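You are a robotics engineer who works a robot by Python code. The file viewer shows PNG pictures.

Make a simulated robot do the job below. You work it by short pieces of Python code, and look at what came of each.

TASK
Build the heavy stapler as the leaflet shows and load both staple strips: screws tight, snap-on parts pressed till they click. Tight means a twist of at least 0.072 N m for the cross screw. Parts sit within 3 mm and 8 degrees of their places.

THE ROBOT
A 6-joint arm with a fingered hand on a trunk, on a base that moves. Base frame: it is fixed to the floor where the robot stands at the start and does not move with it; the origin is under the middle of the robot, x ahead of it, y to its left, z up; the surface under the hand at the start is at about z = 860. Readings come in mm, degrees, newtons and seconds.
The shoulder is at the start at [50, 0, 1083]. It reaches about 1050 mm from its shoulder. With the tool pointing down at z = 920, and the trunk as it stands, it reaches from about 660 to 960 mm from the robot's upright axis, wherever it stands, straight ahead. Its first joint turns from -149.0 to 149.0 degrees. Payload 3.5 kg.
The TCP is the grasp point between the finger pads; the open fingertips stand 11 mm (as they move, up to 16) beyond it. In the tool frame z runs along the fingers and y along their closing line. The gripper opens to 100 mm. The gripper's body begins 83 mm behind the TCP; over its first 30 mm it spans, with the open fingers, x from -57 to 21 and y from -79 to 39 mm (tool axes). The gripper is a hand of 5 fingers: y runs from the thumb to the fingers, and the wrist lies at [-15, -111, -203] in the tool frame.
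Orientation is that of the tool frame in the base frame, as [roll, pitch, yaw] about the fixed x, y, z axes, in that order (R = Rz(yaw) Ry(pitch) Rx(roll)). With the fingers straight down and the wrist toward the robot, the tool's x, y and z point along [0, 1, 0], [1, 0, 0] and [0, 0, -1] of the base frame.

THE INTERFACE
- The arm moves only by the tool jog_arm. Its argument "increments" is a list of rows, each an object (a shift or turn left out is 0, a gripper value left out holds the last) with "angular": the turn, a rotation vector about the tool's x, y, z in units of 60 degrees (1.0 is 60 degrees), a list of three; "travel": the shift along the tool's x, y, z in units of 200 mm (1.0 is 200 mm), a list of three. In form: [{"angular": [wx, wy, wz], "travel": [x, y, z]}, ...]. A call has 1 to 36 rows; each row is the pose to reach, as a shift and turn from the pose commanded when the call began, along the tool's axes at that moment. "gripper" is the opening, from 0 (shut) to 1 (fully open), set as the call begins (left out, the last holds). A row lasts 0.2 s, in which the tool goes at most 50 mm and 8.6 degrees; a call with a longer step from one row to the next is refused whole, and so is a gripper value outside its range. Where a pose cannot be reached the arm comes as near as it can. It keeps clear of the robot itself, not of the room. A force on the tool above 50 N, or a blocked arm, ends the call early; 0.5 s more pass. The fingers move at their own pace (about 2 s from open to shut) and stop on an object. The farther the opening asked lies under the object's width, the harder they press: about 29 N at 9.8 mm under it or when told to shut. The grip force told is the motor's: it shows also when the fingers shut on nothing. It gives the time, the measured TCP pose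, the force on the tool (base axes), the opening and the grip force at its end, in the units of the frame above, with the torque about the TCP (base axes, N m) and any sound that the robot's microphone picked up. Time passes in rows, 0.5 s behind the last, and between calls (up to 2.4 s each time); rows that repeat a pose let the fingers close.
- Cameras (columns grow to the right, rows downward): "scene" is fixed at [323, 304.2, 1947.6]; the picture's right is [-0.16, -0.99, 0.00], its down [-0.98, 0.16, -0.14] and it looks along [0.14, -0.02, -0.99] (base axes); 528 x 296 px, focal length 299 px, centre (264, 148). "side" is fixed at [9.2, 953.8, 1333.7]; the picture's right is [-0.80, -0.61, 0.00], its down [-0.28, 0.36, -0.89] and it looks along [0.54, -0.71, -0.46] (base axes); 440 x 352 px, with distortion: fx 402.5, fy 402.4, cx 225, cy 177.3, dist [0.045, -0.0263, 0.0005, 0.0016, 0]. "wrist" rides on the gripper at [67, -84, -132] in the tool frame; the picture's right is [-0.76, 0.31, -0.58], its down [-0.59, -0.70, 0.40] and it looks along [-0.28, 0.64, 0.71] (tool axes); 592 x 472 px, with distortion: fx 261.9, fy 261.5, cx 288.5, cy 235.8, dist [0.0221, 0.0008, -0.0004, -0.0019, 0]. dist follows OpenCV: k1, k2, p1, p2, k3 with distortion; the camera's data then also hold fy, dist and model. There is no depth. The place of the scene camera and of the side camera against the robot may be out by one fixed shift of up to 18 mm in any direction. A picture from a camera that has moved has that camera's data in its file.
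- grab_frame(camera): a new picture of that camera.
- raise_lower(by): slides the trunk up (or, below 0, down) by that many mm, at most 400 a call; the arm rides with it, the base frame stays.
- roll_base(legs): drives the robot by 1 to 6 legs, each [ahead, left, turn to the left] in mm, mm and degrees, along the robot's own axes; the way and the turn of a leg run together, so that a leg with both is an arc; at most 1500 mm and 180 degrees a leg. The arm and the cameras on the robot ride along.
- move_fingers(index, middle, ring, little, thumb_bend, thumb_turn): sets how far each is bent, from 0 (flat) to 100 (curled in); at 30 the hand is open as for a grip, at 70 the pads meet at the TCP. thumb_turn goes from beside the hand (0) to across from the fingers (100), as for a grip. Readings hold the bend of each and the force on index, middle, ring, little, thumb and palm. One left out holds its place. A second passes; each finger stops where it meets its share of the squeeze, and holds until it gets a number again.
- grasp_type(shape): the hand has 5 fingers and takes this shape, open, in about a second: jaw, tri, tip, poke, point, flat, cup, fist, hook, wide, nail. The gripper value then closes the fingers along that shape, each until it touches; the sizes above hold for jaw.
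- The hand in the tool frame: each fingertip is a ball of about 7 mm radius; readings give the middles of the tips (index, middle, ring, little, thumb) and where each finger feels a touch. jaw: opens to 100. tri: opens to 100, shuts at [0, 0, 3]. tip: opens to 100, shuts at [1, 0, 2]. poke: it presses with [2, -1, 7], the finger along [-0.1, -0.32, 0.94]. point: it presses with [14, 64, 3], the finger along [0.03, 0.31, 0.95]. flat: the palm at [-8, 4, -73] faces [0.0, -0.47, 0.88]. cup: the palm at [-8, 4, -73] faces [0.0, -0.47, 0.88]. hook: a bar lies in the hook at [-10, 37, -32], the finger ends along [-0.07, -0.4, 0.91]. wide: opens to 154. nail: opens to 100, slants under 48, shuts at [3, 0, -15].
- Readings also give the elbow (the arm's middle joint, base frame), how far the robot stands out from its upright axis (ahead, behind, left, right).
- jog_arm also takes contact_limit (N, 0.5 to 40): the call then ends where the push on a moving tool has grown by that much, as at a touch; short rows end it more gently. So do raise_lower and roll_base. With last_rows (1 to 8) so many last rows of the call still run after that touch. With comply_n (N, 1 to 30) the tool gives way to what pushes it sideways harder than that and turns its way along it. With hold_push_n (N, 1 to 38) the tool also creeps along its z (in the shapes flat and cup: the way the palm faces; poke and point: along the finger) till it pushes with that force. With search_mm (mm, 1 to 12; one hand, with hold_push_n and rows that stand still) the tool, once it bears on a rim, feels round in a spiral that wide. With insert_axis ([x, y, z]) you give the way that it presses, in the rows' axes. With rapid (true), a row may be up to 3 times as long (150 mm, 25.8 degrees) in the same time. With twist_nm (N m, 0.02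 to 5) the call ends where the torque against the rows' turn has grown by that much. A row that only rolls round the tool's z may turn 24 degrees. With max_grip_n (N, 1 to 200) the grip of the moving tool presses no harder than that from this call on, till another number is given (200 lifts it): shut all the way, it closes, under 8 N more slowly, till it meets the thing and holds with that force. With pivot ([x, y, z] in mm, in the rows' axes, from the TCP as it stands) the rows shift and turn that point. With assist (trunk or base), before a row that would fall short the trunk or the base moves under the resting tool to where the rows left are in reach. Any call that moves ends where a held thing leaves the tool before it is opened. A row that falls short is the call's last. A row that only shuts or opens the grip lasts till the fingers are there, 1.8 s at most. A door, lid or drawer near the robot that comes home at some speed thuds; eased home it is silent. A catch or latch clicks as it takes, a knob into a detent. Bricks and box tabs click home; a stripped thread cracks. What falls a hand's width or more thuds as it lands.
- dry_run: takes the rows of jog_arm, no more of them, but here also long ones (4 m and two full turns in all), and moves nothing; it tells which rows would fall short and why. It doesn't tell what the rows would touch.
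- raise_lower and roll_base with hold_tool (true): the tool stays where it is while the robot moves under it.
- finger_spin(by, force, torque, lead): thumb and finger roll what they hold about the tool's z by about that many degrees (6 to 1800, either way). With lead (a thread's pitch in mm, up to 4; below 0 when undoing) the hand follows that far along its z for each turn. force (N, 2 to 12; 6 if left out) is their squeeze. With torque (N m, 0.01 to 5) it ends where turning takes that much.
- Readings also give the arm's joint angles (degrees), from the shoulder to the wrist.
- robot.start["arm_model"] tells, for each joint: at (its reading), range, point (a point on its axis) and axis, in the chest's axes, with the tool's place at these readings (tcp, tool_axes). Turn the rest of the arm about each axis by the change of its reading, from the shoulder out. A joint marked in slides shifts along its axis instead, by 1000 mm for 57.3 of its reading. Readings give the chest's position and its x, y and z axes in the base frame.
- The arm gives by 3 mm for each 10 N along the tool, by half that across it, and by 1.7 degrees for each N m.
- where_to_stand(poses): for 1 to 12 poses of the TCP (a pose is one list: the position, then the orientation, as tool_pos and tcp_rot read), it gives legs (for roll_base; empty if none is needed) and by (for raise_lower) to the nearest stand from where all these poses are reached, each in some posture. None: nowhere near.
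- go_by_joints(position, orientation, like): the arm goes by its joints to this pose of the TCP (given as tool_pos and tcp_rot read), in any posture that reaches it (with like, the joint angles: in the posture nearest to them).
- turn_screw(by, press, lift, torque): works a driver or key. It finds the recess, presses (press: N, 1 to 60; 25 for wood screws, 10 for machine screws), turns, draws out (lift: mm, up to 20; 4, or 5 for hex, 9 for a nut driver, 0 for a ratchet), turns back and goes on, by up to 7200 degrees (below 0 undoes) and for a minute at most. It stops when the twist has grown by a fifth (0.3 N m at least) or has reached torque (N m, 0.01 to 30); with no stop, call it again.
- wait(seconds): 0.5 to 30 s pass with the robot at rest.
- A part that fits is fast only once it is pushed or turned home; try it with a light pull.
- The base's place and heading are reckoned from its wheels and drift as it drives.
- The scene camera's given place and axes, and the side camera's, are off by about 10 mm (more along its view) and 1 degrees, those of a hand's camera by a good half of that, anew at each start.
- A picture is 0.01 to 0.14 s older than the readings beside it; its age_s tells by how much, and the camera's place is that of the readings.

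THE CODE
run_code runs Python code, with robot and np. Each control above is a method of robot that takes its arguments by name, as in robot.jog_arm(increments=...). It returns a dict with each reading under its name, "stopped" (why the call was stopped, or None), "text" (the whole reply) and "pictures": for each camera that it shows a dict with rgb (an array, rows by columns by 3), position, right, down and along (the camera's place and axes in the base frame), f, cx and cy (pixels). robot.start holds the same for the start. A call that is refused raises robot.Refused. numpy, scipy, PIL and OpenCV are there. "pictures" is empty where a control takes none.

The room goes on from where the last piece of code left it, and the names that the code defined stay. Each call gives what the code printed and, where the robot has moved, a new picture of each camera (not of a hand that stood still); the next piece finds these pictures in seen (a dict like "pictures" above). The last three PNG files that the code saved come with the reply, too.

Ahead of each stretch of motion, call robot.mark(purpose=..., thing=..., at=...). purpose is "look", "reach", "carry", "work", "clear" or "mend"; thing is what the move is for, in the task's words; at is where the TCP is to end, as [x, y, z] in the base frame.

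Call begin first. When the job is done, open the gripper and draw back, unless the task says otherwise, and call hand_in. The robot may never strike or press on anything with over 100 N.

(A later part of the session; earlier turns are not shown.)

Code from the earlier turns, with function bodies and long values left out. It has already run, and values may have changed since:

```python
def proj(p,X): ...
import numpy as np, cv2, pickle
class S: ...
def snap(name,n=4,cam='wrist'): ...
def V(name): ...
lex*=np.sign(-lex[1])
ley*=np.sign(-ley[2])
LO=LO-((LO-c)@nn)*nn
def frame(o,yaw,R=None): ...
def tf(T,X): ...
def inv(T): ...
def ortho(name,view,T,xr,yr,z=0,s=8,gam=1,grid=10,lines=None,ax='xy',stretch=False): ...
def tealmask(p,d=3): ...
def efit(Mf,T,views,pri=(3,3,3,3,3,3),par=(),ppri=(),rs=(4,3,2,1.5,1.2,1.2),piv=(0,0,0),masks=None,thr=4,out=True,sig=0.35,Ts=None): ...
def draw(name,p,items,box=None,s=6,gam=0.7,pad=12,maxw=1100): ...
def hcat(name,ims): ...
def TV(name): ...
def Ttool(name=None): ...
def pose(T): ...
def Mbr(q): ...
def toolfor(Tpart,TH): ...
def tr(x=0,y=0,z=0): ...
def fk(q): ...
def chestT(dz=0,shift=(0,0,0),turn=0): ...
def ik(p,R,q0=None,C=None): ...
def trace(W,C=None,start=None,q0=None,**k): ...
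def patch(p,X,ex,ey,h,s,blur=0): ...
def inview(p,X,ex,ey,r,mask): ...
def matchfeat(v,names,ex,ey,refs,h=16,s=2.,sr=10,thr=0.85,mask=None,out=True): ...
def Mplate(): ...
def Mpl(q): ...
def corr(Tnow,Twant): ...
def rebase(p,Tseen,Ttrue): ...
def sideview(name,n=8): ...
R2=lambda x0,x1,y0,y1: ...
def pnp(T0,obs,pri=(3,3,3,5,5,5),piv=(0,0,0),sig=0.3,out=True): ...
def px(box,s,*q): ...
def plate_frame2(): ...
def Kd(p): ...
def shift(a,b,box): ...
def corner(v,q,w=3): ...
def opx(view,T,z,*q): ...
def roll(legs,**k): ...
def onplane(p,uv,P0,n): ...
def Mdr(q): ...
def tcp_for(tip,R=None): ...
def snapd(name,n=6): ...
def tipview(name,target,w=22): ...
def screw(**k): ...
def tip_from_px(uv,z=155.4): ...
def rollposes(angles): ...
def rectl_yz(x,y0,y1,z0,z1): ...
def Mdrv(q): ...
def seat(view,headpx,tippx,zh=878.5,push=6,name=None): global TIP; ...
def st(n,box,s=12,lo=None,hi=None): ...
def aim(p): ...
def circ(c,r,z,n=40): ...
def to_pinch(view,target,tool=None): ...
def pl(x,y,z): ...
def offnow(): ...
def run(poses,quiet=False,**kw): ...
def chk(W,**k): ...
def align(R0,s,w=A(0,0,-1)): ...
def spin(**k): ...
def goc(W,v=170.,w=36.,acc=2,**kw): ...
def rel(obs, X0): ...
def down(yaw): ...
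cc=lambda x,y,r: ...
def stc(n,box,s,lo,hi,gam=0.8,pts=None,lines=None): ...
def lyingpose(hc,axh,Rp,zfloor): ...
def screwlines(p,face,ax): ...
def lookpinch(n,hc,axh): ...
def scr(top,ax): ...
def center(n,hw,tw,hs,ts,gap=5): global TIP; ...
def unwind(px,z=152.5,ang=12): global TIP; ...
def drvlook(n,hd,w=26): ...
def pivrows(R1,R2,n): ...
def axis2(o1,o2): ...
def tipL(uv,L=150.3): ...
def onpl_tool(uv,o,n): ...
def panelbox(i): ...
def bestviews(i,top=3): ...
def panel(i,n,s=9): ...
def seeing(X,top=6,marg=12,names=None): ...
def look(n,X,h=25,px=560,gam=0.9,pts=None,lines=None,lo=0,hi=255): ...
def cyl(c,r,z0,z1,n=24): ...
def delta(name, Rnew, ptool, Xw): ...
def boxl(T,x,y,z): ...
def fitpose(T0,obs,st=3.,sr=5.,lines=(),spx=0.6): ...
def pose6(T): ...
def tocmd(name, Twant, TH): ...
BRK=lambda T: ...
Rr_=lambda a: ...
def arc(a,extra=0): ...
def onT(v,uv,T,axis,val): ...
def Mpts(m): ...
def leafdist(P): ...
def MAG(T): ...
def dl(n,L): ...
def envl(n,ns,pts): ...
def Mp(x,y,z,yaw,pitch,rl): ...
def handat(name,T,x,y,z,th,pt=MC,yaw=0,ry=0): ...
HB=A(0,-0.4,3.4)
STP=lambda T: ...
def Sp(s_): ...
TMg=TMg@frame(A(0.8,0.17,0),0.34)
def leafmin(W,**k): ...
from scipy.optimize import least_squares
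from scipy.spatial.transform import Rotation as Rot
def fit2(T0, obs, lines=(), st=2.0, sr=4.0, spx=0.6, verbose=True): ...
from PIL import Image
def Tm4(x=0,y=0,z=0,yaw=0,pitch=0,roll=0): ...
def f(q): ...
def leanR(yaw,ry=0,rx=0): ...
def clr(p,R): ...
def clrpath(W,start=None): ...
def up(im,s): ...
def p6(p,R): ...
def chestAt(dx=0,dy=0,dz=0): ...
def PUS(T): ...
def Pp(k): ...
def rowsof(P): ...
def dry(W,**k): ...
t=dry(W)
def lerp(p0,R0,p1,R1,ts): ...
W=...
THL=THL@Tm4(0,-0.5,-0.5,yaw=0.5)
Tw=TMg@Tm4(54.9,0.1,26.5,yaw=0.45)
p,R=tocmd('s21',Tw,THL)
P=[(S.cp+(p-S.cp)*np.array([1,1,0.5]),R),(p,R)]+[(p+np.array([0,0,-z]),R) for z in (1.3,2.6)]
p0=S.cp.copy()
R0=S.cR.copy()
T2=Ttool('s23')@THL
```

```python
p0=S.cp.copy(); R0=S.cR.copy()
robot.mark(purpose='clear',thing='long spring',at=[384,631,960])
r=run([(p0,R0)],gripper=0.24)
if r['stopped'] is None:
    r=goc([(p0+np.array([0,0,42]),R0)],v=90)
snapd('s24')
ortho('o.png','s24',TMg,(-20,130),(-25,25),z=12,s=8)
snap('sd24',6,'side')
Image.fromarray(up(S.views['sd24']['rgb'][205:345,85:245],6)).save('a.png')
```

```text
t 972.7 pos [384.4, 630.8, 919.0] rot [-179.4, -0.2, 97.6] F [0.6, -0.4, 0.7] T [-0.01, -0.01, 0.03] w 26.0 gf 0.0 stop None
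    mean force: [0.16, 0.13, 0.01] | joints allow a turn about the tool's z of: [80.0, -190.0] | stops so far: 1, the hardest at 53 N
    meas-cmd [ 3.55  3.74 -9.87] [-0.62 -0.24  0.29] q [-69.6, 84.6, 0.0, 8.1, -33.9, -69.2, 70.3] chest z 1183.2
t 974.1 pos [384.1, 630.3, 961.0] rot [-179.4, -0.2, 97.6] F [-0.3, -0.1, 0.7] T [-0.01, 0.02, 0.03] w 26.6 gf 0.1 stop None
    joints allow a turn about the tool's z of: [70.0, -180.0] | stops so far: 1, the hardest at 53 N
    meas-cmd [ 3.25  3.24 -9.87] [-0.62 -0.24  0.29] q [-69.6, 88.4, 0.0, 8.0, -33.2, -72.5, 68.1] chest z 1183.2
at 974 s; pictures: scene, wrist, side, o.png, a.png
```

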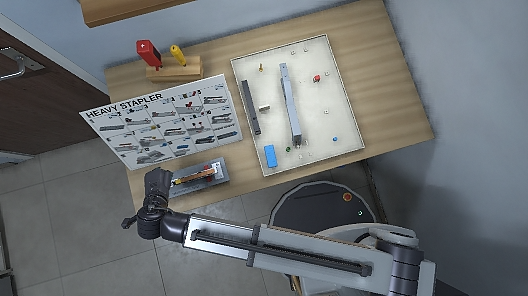

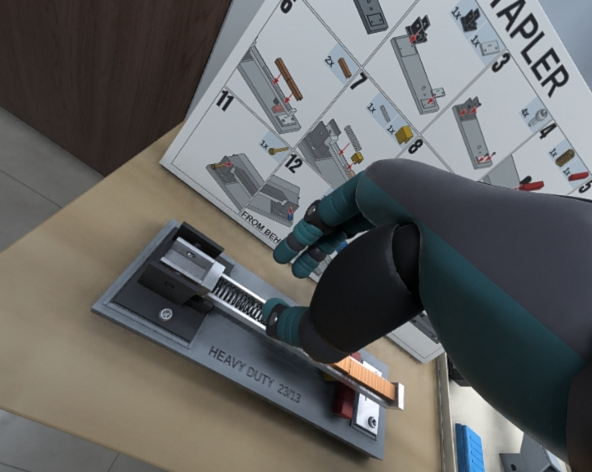

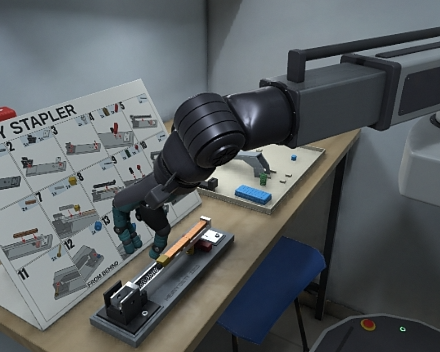

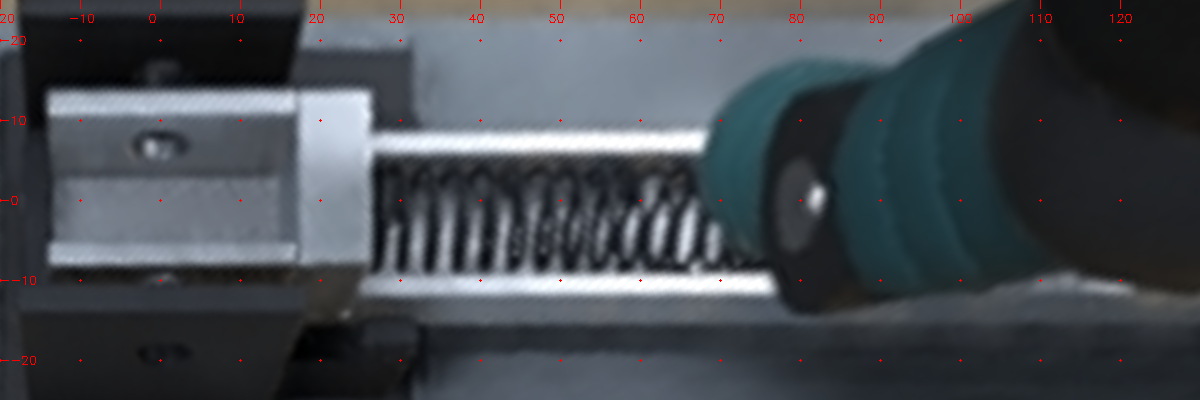

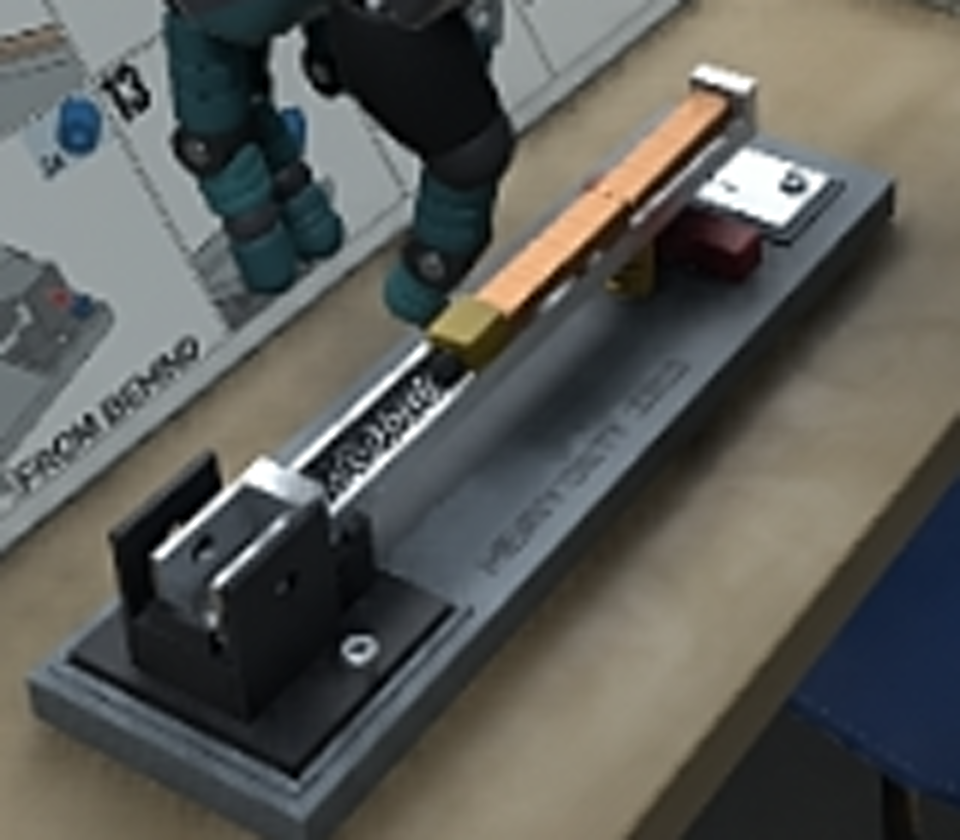

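```python
Xn=np.array([528,294,882.]); Xf=np.array([718,314,875.])
print(seeing(Xn,top=10)); print(seeing(Xf,top=10))
hcat('a.png',[look(n,Xn,h=30,px=520,gam=0.55) for n in ['s1','s7','s14']])
hcat('b.png',[look(n,Xf,h=28,px=520,gam=0.55) for n in ['s1','s7','s2']])
```

```text
[(176, 'g9', [0.85, -0.11, -0.52]), (201, 'p10', [0.77, 0.43, -0.47]), (203, 'p11', [0.76, 0.43, -0.48]), (205, 's1', [-0.49, 0.47, -0.73]), (228, 'a2', [0.01, 0.93, -0.36]), (228, 'a3', [0.01, 0.93, -0.36]), (229, 'a7', [0.24, -0.86, -0.45]), (233, 'a6', [0.24, -0.85, -0.46]), (233, 'p9', [0.71, 0.41, -0.57]), (246, 'p12', [0.68, 0.36, -0.64])]
[(169, 's4', [-0.33, 0.7, -0.63]), (169, 's5', [-0.33, 0.7, -0.63]), (172, 's3', [-0.33, 0.67, -0.66]), (180, 's2', [-0.31, 0.64, -0.7]), (189, 's6', [-0.3, 0.62, -0.73]), (194, 'b5', [0.72, 0.14, -0.68]), (195, 'b4', [0.72, 0.14, -0.67]), (196, 'b2', [0.7, -0.01, -0.71]), (196, 'b3', [0.7, -0.01, -0.71]), (223, 'b1', [0.61, -0.01, -0.8])]
at 974 s; pictures: a.png, b.png
```

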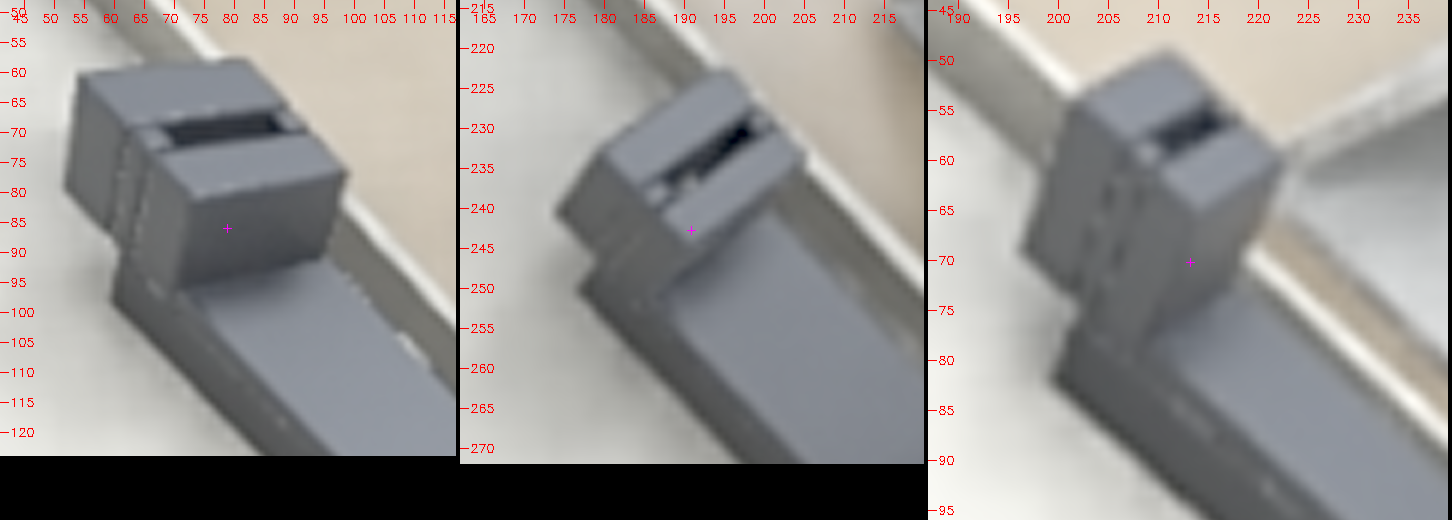

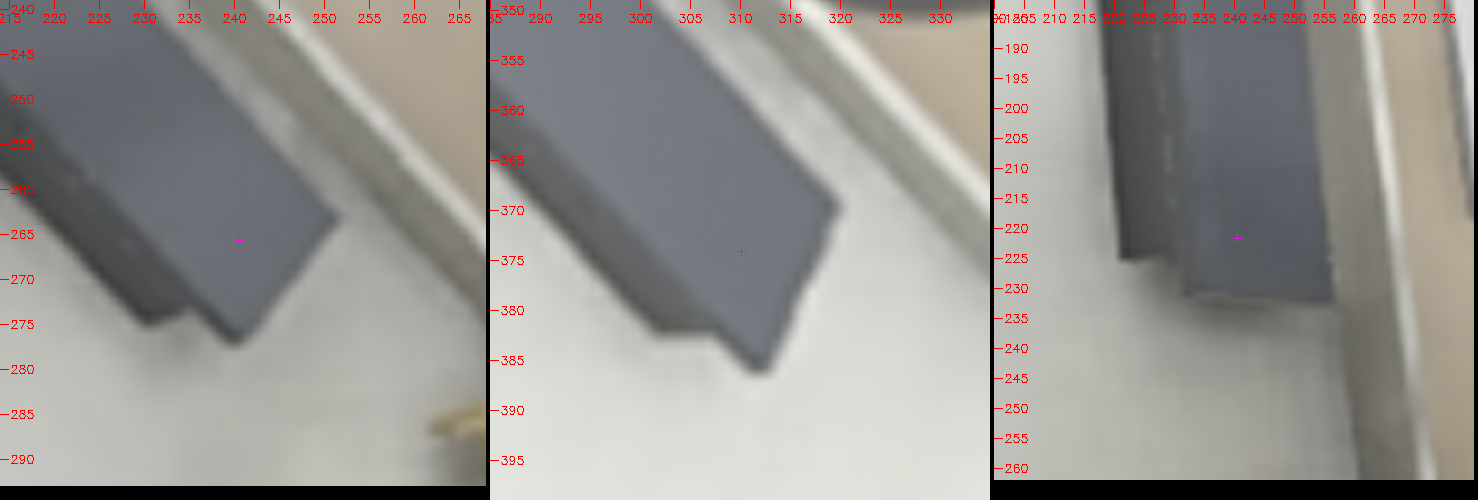

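```python
par=dict(W=20.6,xr=20,xs1=222.8,x0=212,x1=230,ht=12,hb=26,hb0=9.4)
XS0=25.4
def Cp(k,P):
    w=P['W']/2
    return np.array({'f+':(P['x1'],w,P['hb']),'f-':(P['x1'],-w,P['hb']),'b-':(P['x0'],-w,P['hb']),'b+':(P['x0'],w,P['hb']),'fb+':(P['x1'],w,P['hb0']),'fb-':(P['x1'],-w,P['hb0']),
      'sf+':(P['xs1'],w,0),'sf-':(P['xs1'],-w,0),'j-':(P['x0'],-w,P['ht']),'j+':(P['x0'],w,P['ht']),'r-':(P['xr'],-w,P['ht']),'r+':(P['xr'],w,P['ht']),'sr+':(XS0,w,0),'sr-':(XS0,-w,0)}[k],float)
LC={'s1':{'f+':(54.5,60.3),'f-':(82,57.7),'b-':(99,76.5),'b+':(73,81),'fb+':(52,79.3),'sf+':(59.7,98),'j-':(95,91.5),'j+':(71,96.3),'r-':(252,263.2),'r+':(241,277),'sr+':(230,275.5)},
's7':{'f+':(180,232.7),'f-':(194.7,222),'b-':(205.7,233.3),'b+':(191,245),'fb+':(173.7,240.5),'sf+':(176.5,250.3),'r-':(320.3,369.8),'r+':(313,386.7),'sr+':(301.5,382.5)},
's14':{'f+':(201.3,54.3),'f-':(211,48.7),'b-':(222.7,60.3),'b+':(214,65.7),'fb+':(196,69.3),'sf+':(199.3,82)},
's2':{'r-':(257,232.8),'r+':(233,230.7),'sr+':(221,225.3)}}
keys=list(par); nv=list(LC)
def f(q):
    P=dict(zip(keys,q[3:3+len(keys)])); r=[]
    for i,n in enumerate(nv):
        o=q[3+len(keys)+3*i:6+len(keys)+3*i]
        T=Tm4(q[0]+o[0],q[1]+o[1],865.4+o[2],yaw=q[2])
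        for k,uv in LC[n].items(): r+=list((proj(V(n),tf(T,Cp(k,P)))-np.array(uv))/0.6)
    return np.r_[r,q[3+len(keys):]/1.0]
s=least_squares(f,np.r_[745,317,186.7,[par[k] for k in keys],np.zeros(12)])
CP=dict(zip(keys,s.x[3:3+len(keys)])); print(s.x[:3],{k:round(v,1) for k,v in CP.items()},s.x[-12:].round(1),np.abs(s.fun[:-12]).max()*0.6)
TC0=Tm4(s.x[0],s.x[1],865.4,yaw=s.x[2])
ortho('o.png','s7',TC0,(0,245),(-45,45),z=CP['ht'],s=6,gam=0.6)
ortho('o2.png','s1',TC0,(200,240),(-15,15),z=CP['hb'],s=20,gam=0.6,grid=5)
```

```text
[744.05 316.99 185.69] {'W': np.float64(20.2), 'xr': np.float64(19.0), 'xs1': np.float64(221.8), 'x0': np.float64(214.5), 'x1': np.float64(229.8), 'ht': np.float64(12.2), 'hb': np.float64(28.5), 'hb0': np.float64(9.9)} [ 0.1  0.2 -0.7  0.1  0.5  0.3 -0.8 -1.  -1.1  0.5  0.3  0.5] 1.1586624759882795
at 974 s; pictures: o.png, o2.png
```

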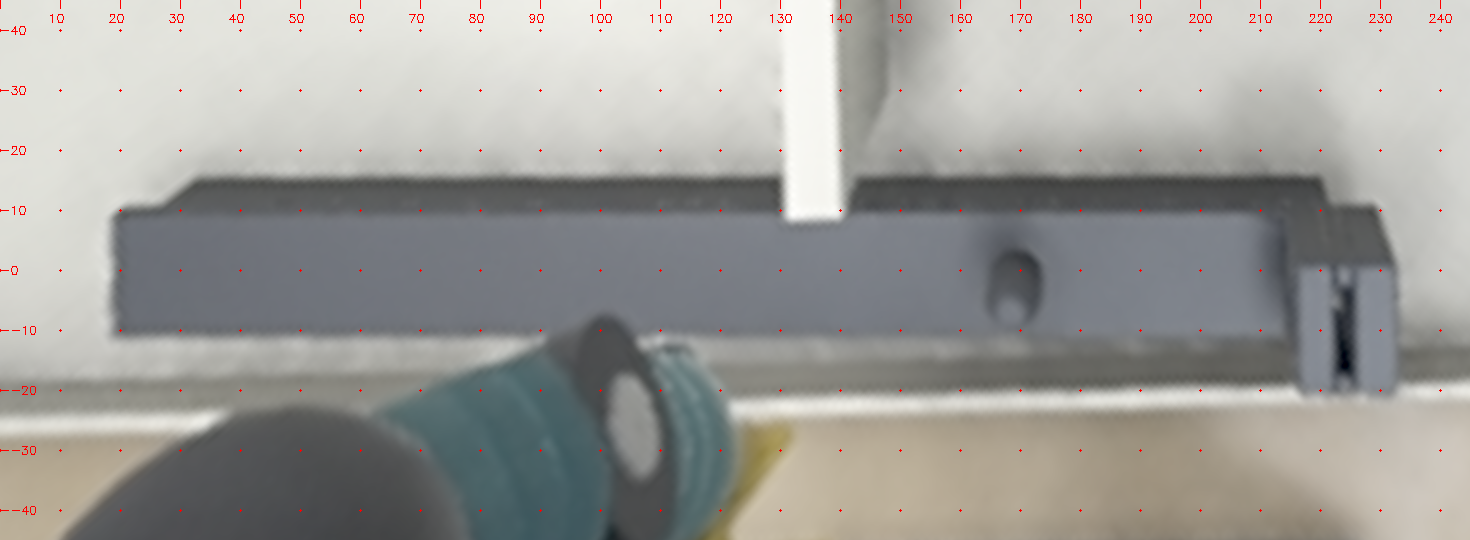

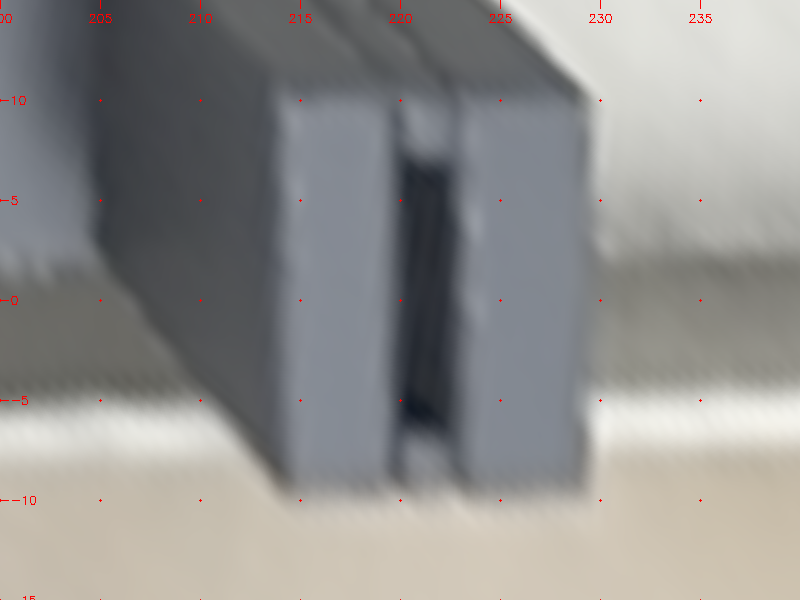

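```python
CF=chestAt(-120)
sh=np.array([-54,20,1184.])
pc=tf(TC0,(160,3,11))
pm=tf(TMg,(160,0,21))
for ry in (0,-6,-12,-20):
    W=[(np.array([435,430,975.]),down(25)),(np.array([520,260,975.]),leanR(70,ry)),(pc+np.array([0,-8,50]),leanR(95.7,ry)),(pc,leanR(95.7,ry)),(pc+np.array([0,-10,55]),leanR(95.7,ry)),(np.array([450,280,965.]),leanR(110,ry)),(np.array([385,360,965.]),leanR(150,ry)),(np.array([385,480,960.]),leanR(184,ry)),(pm,leanR(188.5,ry))]
    Q=trace(W,C=CF)
    print(ry,clrpath(W))
print(Q[-14:])
```

```text
n 38 min [ -59.4   83.     0.     2.2  -29.6 -116.2 -140.4] max [-13.   89.4   0.   17.1  37.4 -52.6  58. ] end [ -43.7   85.5    0.    17.1   22.7 -115.2 -140.4] bad [(33, 5), (34, 5), (35, 5), (36, 5), (37, 5)]
0 {'dmin': np.int64(518), 'dmax': np.int64(779), 'wrist': np.int64(105), 'cam': np.int64(89), 'hand': np.int64(6), 'icam': 37, 'n': 38}
n 38 min [ -59.4   82.8    0.     2.   -29.6 -113.6 -143.7] max [-13.7  89.4   0.   16.4  37.5 -51.8  58. ] end [ -42.4   85.5    0.    16.4   26.2 -112.8 -143.7] bad []
-6 {'dmin': np.int64(516), 'dmax': np.int64(767), 'wrist': np.int64(105), 'cam': np.int64(85), 'hand': np.int64(10), 'icam': 37, 'n': 38}
n 38 min [ -59.4   82.4    0.     1.8  -29.5 -111.3 -147.1] max [-14.   89.4   0.   15.8  38.7 -51.1  58. ] end [ -41.    85.3    0.    15.8   29.8 -110.5 -147.1] bad []
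-12 {'dmin': np.int64(511), 'dmax': np.int64(755), 'wrist': np.int64(104), 'cam': np.int64(81), 'hand': np.int64(13), 'icam': 37, 'n': 38}
n 38 min [ -59.4   81.4    0.     1.3  -29.5 -108.4 -151.9] max [-14.3  89.4   0.   15.   41.5 -48.9  58. ] end [ -39.2   84.7    0.    15.    34.9 -107.8 -151.9] bad []
-20 {'dmin': np.int64(503), 'dmax': np.int64(741), 'wrist': np.int64(101), 'cam': np.int64(74), 'hand': np.int64(14), 'icam': 37, 'n': 38}
[[ -15.83   87.33    0.      2.09   40.44  -76.1  -109.16]
 [ -17.06   87.5     0.      2.2    41.04  -79.66 -113.13]
 [ -18.59   87.54    0.      2.69   41.42  -83.39 -117.38]
 [ -20.27   87.59    0.      3.21   41.53  -87.04 -121.47]
 [ -22.1    87.64    0.      3.78   41.39  -90.59 -125.44]
 [ -24.14   87.68    0.      4.49   41.02  -93.98 -129.27]
 [ -26.47   87.7     0.      5.61   40.47  -97.14 -132.93]
 [ -28.98   87.72    0.      7.1    39.74 -100.13 -136.53]
 [ -31.46   87.73    0.      8.68   38.8  -103.09 -140.23]
 [ -33.89   87.74    0.     10.28   37.65 -106.01 -144.06]
 [ -36.07   87.35    0.     11.87   36.46 -108.02 -147.55]
 [ -37.81   86.24    0.     13.42   35.53 -108.42 -150.11]
 [ -38.83   85.13    0.     14.54   35.05 -107.96 -151.44]
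 [ -39.2    84.71    0.     14.97   34.88 -107.77 -151.94]]
at 974 s; pictures: none, as the robot has not moved
```

```python
robot.mark(purpose='reach',thing='cover',at=[583,300,877])
r=roll([[-120,0,0]],hold_tool=True); print(r['stopped'],r['robot x, y, heading'],r['tool_pos'],r['tcp_rot'],S.cp,r['chest position'])
snapd('s25')
ortho('o.png','s25',TMg,(-20,240),(-25,25),z=12,s=5)
ry=-10
pc=tf(TC0,(162,3,11))
W=[(np.array([435,430,975.]),down(25)),(np.array([520,260,975.]),leanR(70,ry)),(pc+np.array([0,-8,50]),leanR(95.7,ry)),(pc,leanR(95.7,ry)),(pc+np.array([0,-10,55]),leanR(95.7,ry)),(np.array([450,280,965.]),leanR(110,ry)),(np.array([385,360,965.]),leanR(150,ry)),(np.array([385,480,960.]),leanR(184,ry)),(tf(TMg,(142,0,21)),leanR(188.5,ry))]
print(dry(W))
```

```text
t 977.2 pos [384.9, 632.9, 960.5] rot [-179.3, -0.2, 97.6] F [-1.6, 0.4, -0.8] T [0.01, -0.01, 0.0] w 26.6 gf 0.0 stop None
    stops so far: 1, the hardest at 53 N
[-104.1, 16.6, 0.2] [-104.3, 21.3, 1182.4] [1.0, 0.0029, 0.0009] [-0.63 -0.14  0.29]
None [-104.1, 16.6, 0.2] [384.9, 632.9, 960.5] [-179.3, -0.2, 97.6] [381.9 629.9 962.7] [-104.3, 21.3, 1182.4]
would fall short: row 36 (row 36: joint 5 at its end (1 is at the shoulder); short by 7.0 mm and 77.0 degrees; another posture of the arm reaches the last pose; with assist the robot looks for a place from which the rows are in reach)
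fingertips at the last pose, as now bent (base frame): [[383.0, 535.0, 913.0], [380.0, 552.0, 915.0], [415.0, 564.0, 962.0], [412.0, 573.0, 972.0], [419.0, 550.0, 916.0]]
at 977 s; pictures: scene, wrist, side, o.png
```

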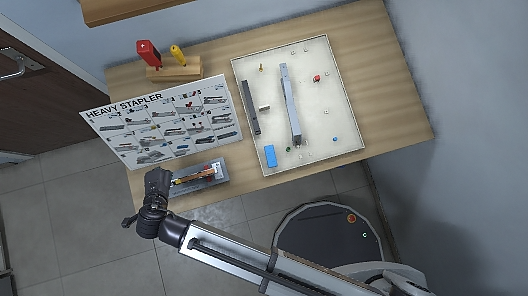

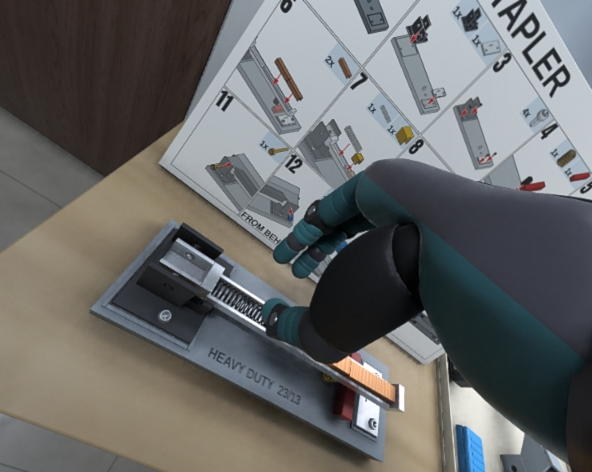

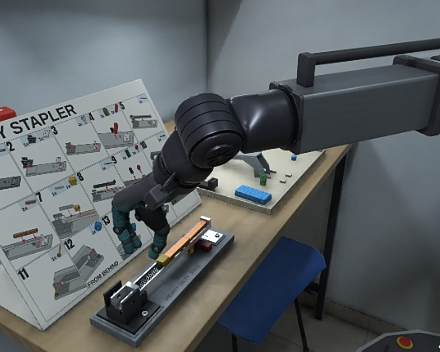

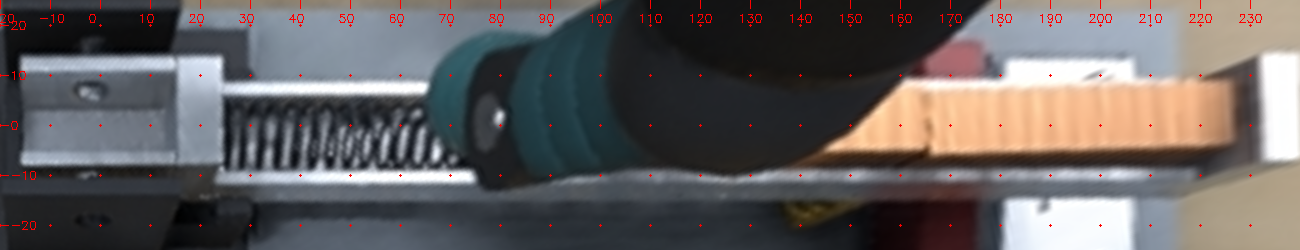

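```python
S.cR=Rot.from_euler('xyz',S.last['tcp_rot'],degrees=True).as_matrix()
W[-1]=(tf(TMg,(142,0,21)),leanR(186.5,ry)); W[-2]=(np.array([385,480,960.]),leanR(180,ry))
print(dry(W))
E=[(LO+lex*425+ley*b,LO+lex*425+ley*(b+30.5)) for b in np.arange(0,305,30.5)]
print(type(dl('s7',[np.array(e) for e in E])))
hcat('a.png',[look('s7',np.array([550,350,930.]),h=90,px=700,lines=[np.array(e) for e in E]),look('s1',np.array([560,350,950.]),h=90,px=700,lines=[np.array(e) for e in E])])
```

```text
every row is in reach
fingertips at the last pose, as now bent (base frame): [[382.0, 536.0, 912.0], [380.0, 553.0, 914.0], [415.0, 564.0, 961.0], [413.0, 572.0, 971.0], [418.0, 550.0, 915.0]]
<class 'list'>
at 977 s; pictures: scene, wrist, side, a.png
```

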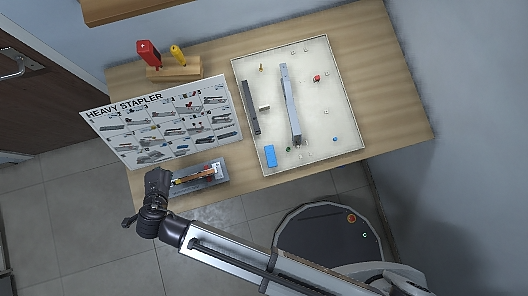

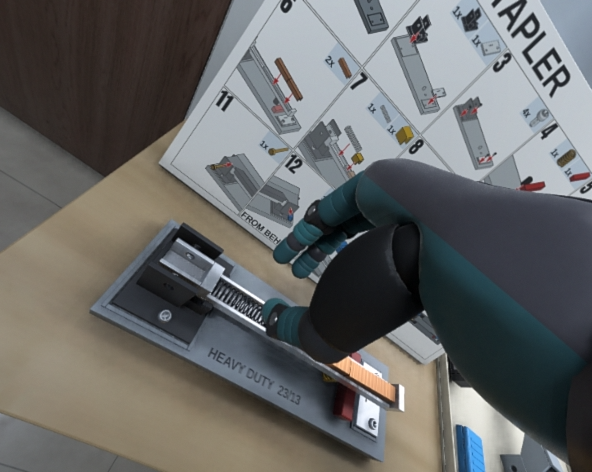

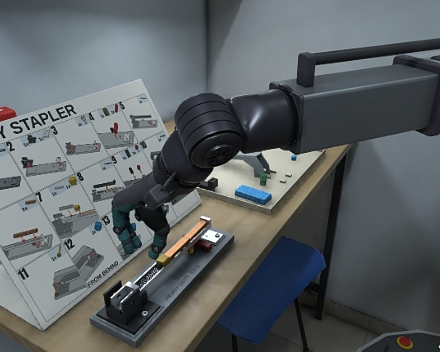

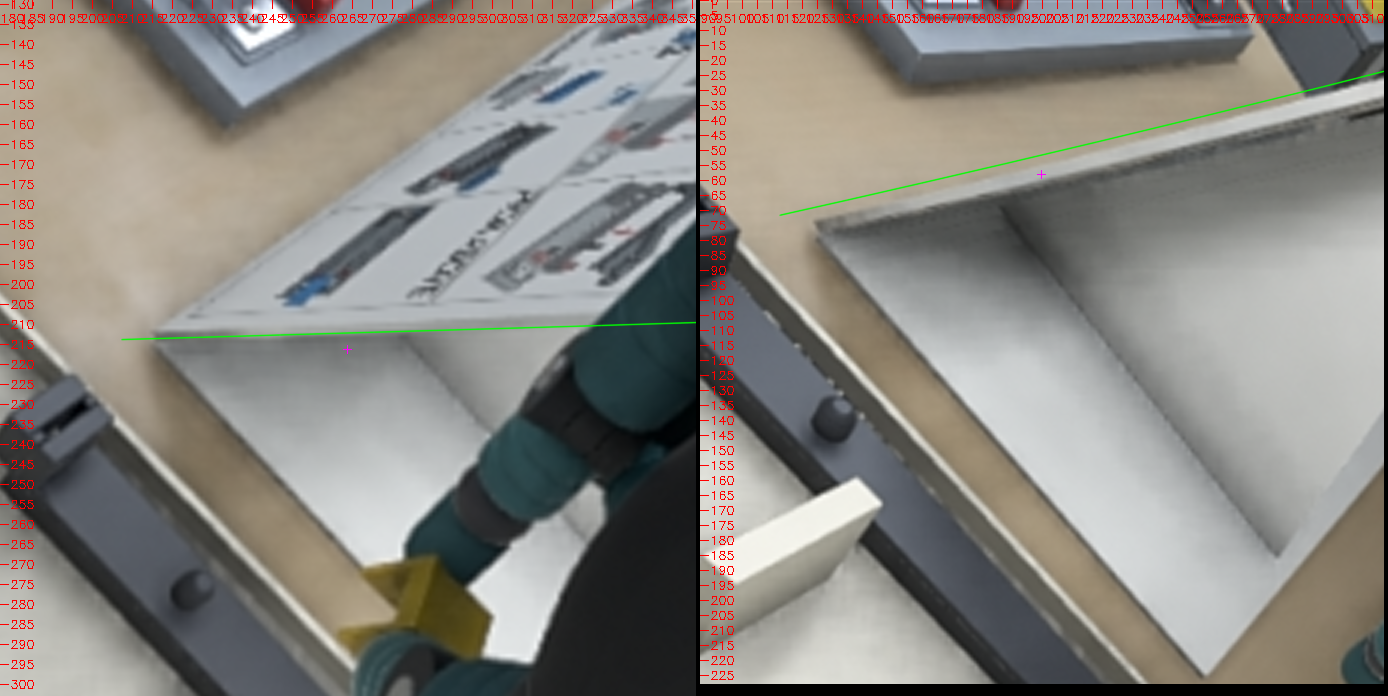

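```python
Rc=leanR(95.7,-8)
ph=delta('s25',Rc,HB,tf(TC0,(162,6,50)))
W=[(np.array([430,430,975.]),down(25)),(np.array([515,262,975.]),leanR(72,-6)),(ph+np.array([-8,-12,25]),leanR(92,-8)),(ph,Rc)]
t=dry(W); print(t,clrpath(W))
if t.startswith('every'):
    r=goc(W,v=180,w=38)
    snapd('s26'); print(r['fingertips'])
    print(pose6(inv(TC0)@Ttool('s26')))
    ortho('o.png','s26',TC0,(110,245),(-45,45),z=CP['ht'],s=9,gam=0.6)
```

```text
Traceback (most recent call last):
  File "code411", line 2, in <module>
    ph=delta('s25',Rc,HB,tf(TC0,(162,6,50)))
  File "code278", line 3, in delta
    v=S.views[name]; T=Ttool(name); dR=T[:3,:3]@v['cR'].T
                       ~~~~~^^^^^^
  File "code17", line 3, in toolpose
    R=orth(Rc(p))@Rm.T; a=np.array(p['position'])-R@tm
           ~~^^^
TypeError: 'numpy.ndarray' object is not callable
at 977 s; pictures: none, as the robot has not moved
```

```python
Rcov=leanR(95.7,-8)
def Rc(p): return np.array([p['right'],p['down'],p['along']],float).T
print(pose6(Ttool('r13')), '(was 395.13 552.6 937.07 179.74 0.46 102.9)')
# names used by my helper functions, to avoid overwriting them
import types
used=set()
def collect(co):
    used.update(co.co_names)
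    for c in co.co_consts:
        if isinstance(c,types.CodeType): collect(c)
for k,v in list(globals().items()):
    if isinstance(v,types.FunctionType) and v.__code__.co_filename.startswith('code'): collect(v.__code__)
G=globals(); print(sorted(n for n in used if n in G and not isinstance(G[n],types.ModuleType)))
```

```text
[395.13 552.6  937.07 179.74   0.46 102.9 ] (was 395.13 552.6 937.07 179.74 0.46 102.9)
['A', 'AM', 'BALL', 'Box', 'CAL', 'Cp', 'Cur', 'DR', 'FP', 'G', 'Gw', 'HP_', 'Kd', 'Kd0', 'LC', 'LO', 'MM', 'OBS', 'OFF', 'PH', 'PIN', 'PL', 'PW', 'Rax', 'Rc', 'Rm', 'Rot', 'Rp', 'Rx', 'Ry', 'Rz', 'S', 'SH_', 'SL', 'SW', 'Slerp', 'T', 'TIP', 'TP', 'TPs', 'TPv', 'Tm4', 'Ttool', 'V', 'X', 'XS0', '_D0', 'a', 'ang', 'ax', 'b2', 'boxl', 'chestT', 'chk', 'circ', 'clr', 'collect', 'crop', 'dT', 'dens', 'down', 'dry1', 'ey', 'fk', 'frame', 'go', 'grab', 'handmask', 'hcat', 'hd', 'ik', 'ikq', 'intr', 'inv', 'keys', 'leafdist', 'least_squares', 'lex', 'ley', 'meas', 'nv', 'off', 'onz', 'orth', 'p', 'p0', 'panelbox', 'piv', 'plan', 'proj', 'ray', 'rebase', 'rect', 'rel', 'robot', 'rows_of', 'rowsof', 'rpy2R', 'run', 'rv', 'screwlines', 'sg', 'sh', 'show', 'snap', 'snapd', 'st', 'stc', 't', 'tc', 'tf', 'tip_from_px', 'tm', 'toolcam', 'top', 'tri', 'unit', 'used', 'x']
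at 977 s; pictures: none, as the robot has not moved
```

```python
for k,v in list(globals().items()):
    if isinstance(v,types.FunctionType) and v.__code__.co_filename.startswith('code'):
        used=set(); collect(v.__code__); hit=used&{'G','Rp','T','X','a','t','p','p0','x','keys','nv','sh'}
        if hit: print(k,hit,end='; ')
ph=delta('s25',Rcov,HB,tf(TC0,(162,6,50)))
W=[(np.array([430,430,975.]),down(25)),(np.array([515,262,975.]),leanR(72,-6)),(ph+np.array([-8,-12,25]),leanR(92,-8)),(ph,Rcov)]
t=dry(W); print(t,clrpath(W),ph)
if t.startswith('every'):
    r=goc(W,v=180,w=38)
    snapd('s26'); print(r['fingertips'])
    print(pose6(inv(TC0)@Ttool('s26')))
    ortho('o.png','s26',TC0,(110,245),(-45,45),z=CP['ht'],s=9,gam=0.6)
```

```text
Rc {'T'}; ray {'T'}; rows_of {'T'}; run {'T'}; toolpose {'T'}; tf {'T'}; plate_frame {'X'}; fk {'T'}; chestT {'T'}; ik {'T', 'x'}; pnp {'T', 'x'}; plate_frame2 {'X'}; roll {'T'}; f {'keys', 'nv'}; C {'p', 't', 'a'}; pivrows {'G'}; tipL {'G'}; delta {'T'}; fitpose {'T', 'x'}; tocmd {'T'}; arc {'Rp', 'p0'}; onT {'T'}; handat {'T'}; fit2 {'T', 'x'}; clr {'sh'}; rowsof {'T'}; every row is in reach
fingertips at the last pose, as now bent (base frame): [[572.0, 312.0, 914.0], [588.0, 314.0, 916.0], [600.0, 279.0, 963.0], [609.0, 281.0, 972.0], [585.0, 275.0, 917.0]] {'dmin': np.int64(512), 'dmax': np.int64(660), 'wrist': np.int64(193), 'cam': np.int64(176), 'hand': np.int64(27), 'icam': 18, 'n': 19} [578.73 292.18 920.72]
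t 981.1 pos [582.3, 293.5, 919.1] rot [-179.8, 8.1, -174.4] F [-0.4, 0.5, 0.6] T [0.0, -0.02, -0.03] w 26.6 gf 0.0 stop None
    joints allow a turn about the tool's z of: [240.0, -100.0] | stops so far: 1, the hardest at 53 N
    meas-cmd [ 3.57  1.32 -1.62] [-0.19 -0.12 -0.13] q [-14.3, 84.6, 0.0, 10.1, 36.8, -74.0, -91.0] chest z 1182.9
[[9.7, 19.6, 3.0], [-7.8, 19.3, 4.1], [-23.1, -17.1, -40.2], [-32.9, -16.0, -48.5], [-1.6, -19.1, 1.8]]
[ 162.21    7.66   53.4  -179.79    8.1    -0.06]
at 981 s; pictures: scene, wrist, side, o.png
```

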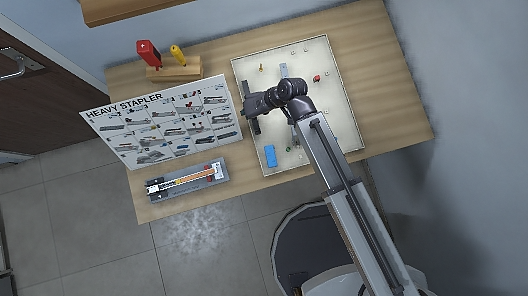

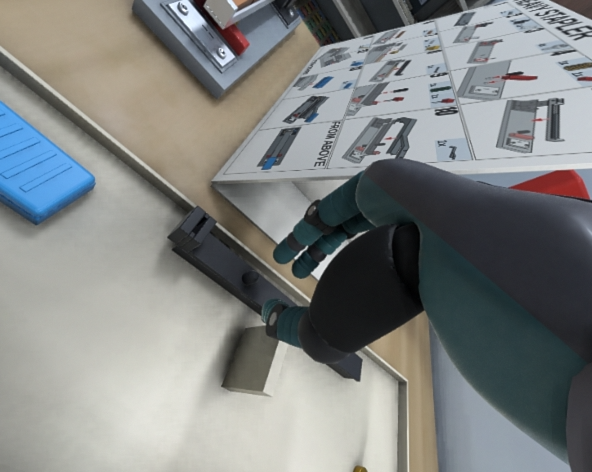

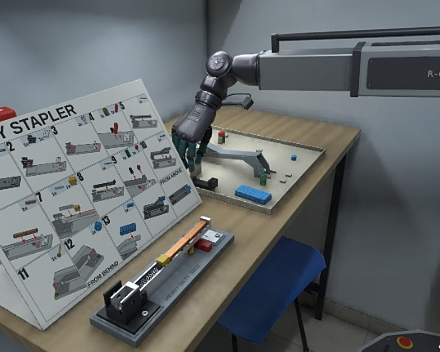

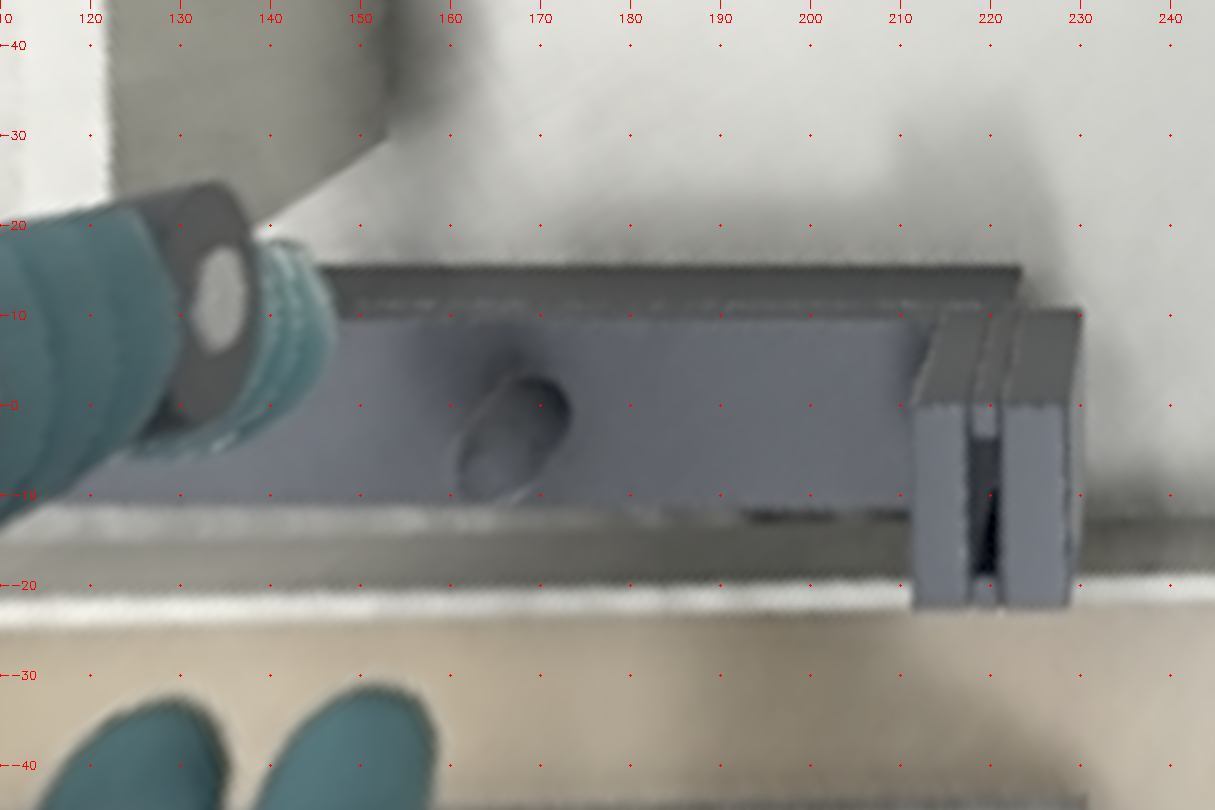

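```python
print(onT('s26',proj(V('s26'),tf(TC0,(153,29.5,12.2))),TC0,'z',0))
Z0=np.zeros(3)
def cpos(view,T,x,y,z,R=None): return delta(view,S.cR if R is None else R,Z0,tf(T,(x,y,z)))
r=goc([(cpos('s26',TC0,162,1.1,36),Rcov),(cpos('s26',TC0,162,1.1,24),Rcov)],v=60)
if r['stopped'] is None:
    r=run([(cpos('s26',TC0,162,y,z),Rcov) for y,z in [(1.1,21),(1.1,18),(2.6,16.4),(4.1,14.2),(6,13),(8,12.4)]],contact_limit=3.5)
snapd('s27'); print(r['fingertips'])
print(pose6(inv(TC0)@Ttool('s27')))
ortho('o.png','s27',TC0,(110,245),(-45,45),z=CP['ht'],s=9,gam=0.6)
```

```text
[146.16  24.76   0.  ]
t 982.4 pos [581.8, 301.5, 889.8] rot [-179.8, 8.1, -174.4] F [-0.5, 0.3, -0.6] T [0.01, 0.03, -0.02] w 26.6 gf 0.1 stop None
    joints allow a turn about the tool's z of: [240.0, -100.0] | stops so far: 1, the hardest at 53 N
    meas-cmd [ 3.51  2.78 -1.52] [-0.19 -0.12 -0.13] q [-14.9, 82.1, 0.0, 10.4, 37.2, -71.6, -92.0] chest z 1182.9
t 984.1 pos [582.4, 294.0, 878.2] rot [-179.8, 8.1, -174.5] F [-0.2, 0.8, 0.3] T [-0.01, -0.02, 0.0] w 25.9 gf 0.0 stop None
    touch: [-, [-10.0, 13.1, 4.2], -, -, -] | joints allow a turn about the tool's z of: [240.0, -100.0] | stops so far: 1, the hardest at 53 N
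    meas-cmd [ 3.43  2.14 -1.52] [-0.19 -0.12 -0.23] q [-14.3, 81.1, 0.0, 10.4, 37.5, -71.1, -93.1] chest z 1182.9
[[9.2, 18.8, 3.6], [-7.8, 19.3, 4.1], [-23.1, -17.1, -40.2], [-32.9, -16.0, -48.5], [-1.6, -19.1, 1.8]]
[ 161.81    7.24   12.82 -179.8     8.14   -0.17]
at 984 s; pictures: scene, wrist, side, o.png
```

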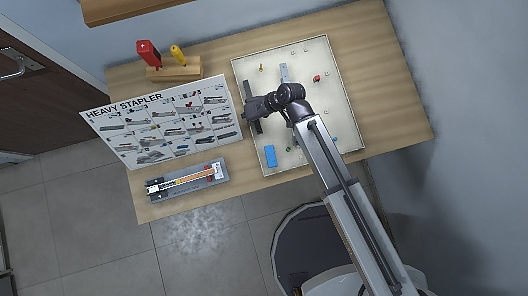

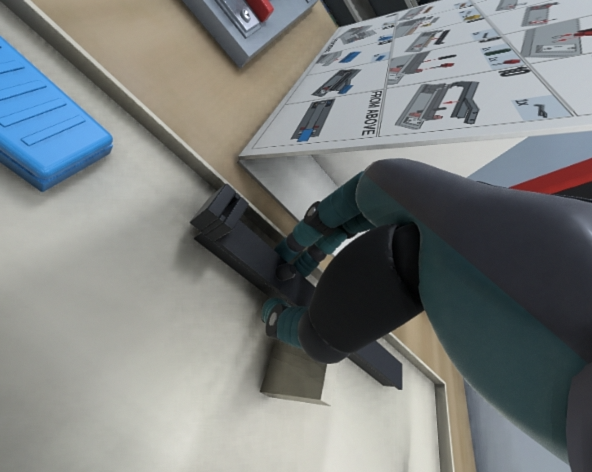

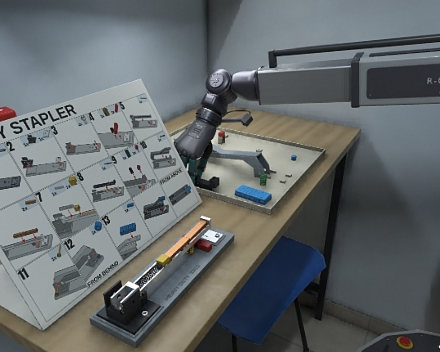

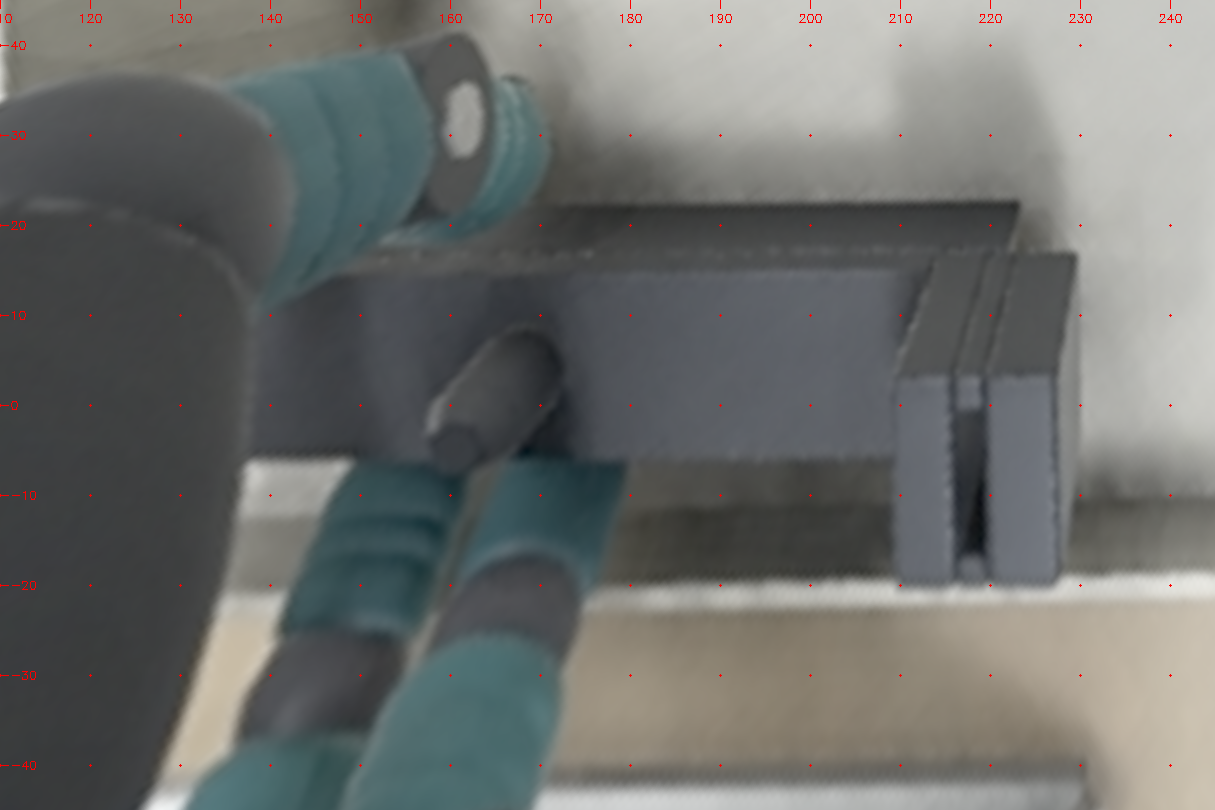

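```python
p0=S.cp.copy(); xC,yC=TC0[:3,0],TC0[:3,1]
r=run([(p0+np.array([0,0,-z]),Rcov) for z in (0.8,1.6,2.4)],contact_limit=2.5)
print(pose6(inv(TC0)@frame(np.array(r['tool_pos']),0,Rcov)))
p0=S.cp.copy()+np.array([0,0,0.4])
r=run([(p0,Rcov)]*3,gripper=0.0,max_grip_n=8); print(r['fingertips'],r['finger forces'])
snapd('s28')
if r['stopped'] is None and r['grip_width']>12:
    robot.mark(purpose='carry',thing='cover',at=[563,291,878])
    r=run([(p0+xC*d+yC*d*0.1+np.array([0,0,0.5]),Rcov) for d in (2,5,9,13,17,20)],contact_limit=5)
    snapd('s29'); print(r['fingertips'])
    print(pose6(inv(TC0)@Ttool('s29')))
    ortho('o.png','s29',TC0,(120,265),(-45,45),z=CP['ht'],s=8,gam=0.6)
```

```text
t 985.2 pos [582.8, 294.0, 878.0] rot [-179.9, 8.1, -174.4] F [-0.9, 0.2, 0.8] T [0.01, 0.02, 0.03] w 25.3 gf 0.0 stop stopped in row 3: the force on the tool changed by as much as was asked; the commanded pose now lies on the row's line, as far along as the tool got
    touch: [[13.3, 21.5, 9.9], -, -, -, -] | joints allow a turn about the tool's z of: [240.0, -100.0] | stops so far: 1, the hardest at 53 N | stopped in row 3: the force on the tool changed by as much as was asked; the commanded pose now lies on the row's line, as far along as the tool got
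    meas-cmd [ 3.   3.  -2.2] [-0.09 -0.11 -0.11] q [-14.3, 81.1, 0.0, 10.4, 37.5, -71.2, -93.2] chest z 1182.9
[162.74   6.88  12.6  180.     8.     0.01]
t 986.9 pos [582.6, 293.9, 878.5] rot [-179.8, 8.1, -174.5] F [-0.6, 0.3, -0.4] T [0.05, 0.04, 0.0] w 17.0 gf 8.1 stop None
    mean force: [0.06, 0.19, 0.2] | touch: [[8.0, 10.8, 3.9], [-8.4, 10.0, 3.7], -, -, [0.3, -11.4, 3.8]] | joints allow a turn about the tool's z of: [240.0, -100.0] | stops so far: 1, the hardest at 53 N
    meas-cmd [ 2.8  2.9 -2.1] [-0.19 -0.12 -0.23] q [-14.3, 81.2, 0.0, 10.4, 37.5, -71.2, -93.1] chest z 1182.9
[[7.6, 13.8, 4.2], [-9.4, 15.0, 3.6], [-23.2, -20.5, -51.3], [-32.3, -16.9, -59.5], [-0.4, -17.0, 3.5]] [4.2, 3.2, 0.0, 0.0, 7.4, 0.0]
t 988.4 pos [562.2, 289.3, 878.3] rot [-179.8, 8.1, -174.5] F [-0.1, 0.3, -0.1] T [-0.03, 0.01, -0.02] w 17.0 gf 7.9 stop None
    touch: [[8.2, 10.1, 3.4], [-8.9, 10.5, 3.4], -, -, [-0.2, -11.1, 3.3]] | joints allow a turn about the tool's z of: [240.0, -100.0] | stops so far: 1, the hardest at 53 N
    meas-cmd [ 2.1   2.27 -2.8 ] [-0.19 -0.12 -0.23] q [-14.3, 80.9, 0.0, 9.2, 37.5, -70.9, -93.2] chest z 1182.9
[[7.6, 13.8, 4.2], [-9.4, 15.0, 3.6], [-22.3, -18.5, -55.0], [-31.9, -17.5, -61.3], [-0.4, -17.0, 3.5]]
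[ 182.41    9.65   13.18 -179.76    8.17   -0.13]
at 988 s; pictures: scene, wrist, side, o.png
```

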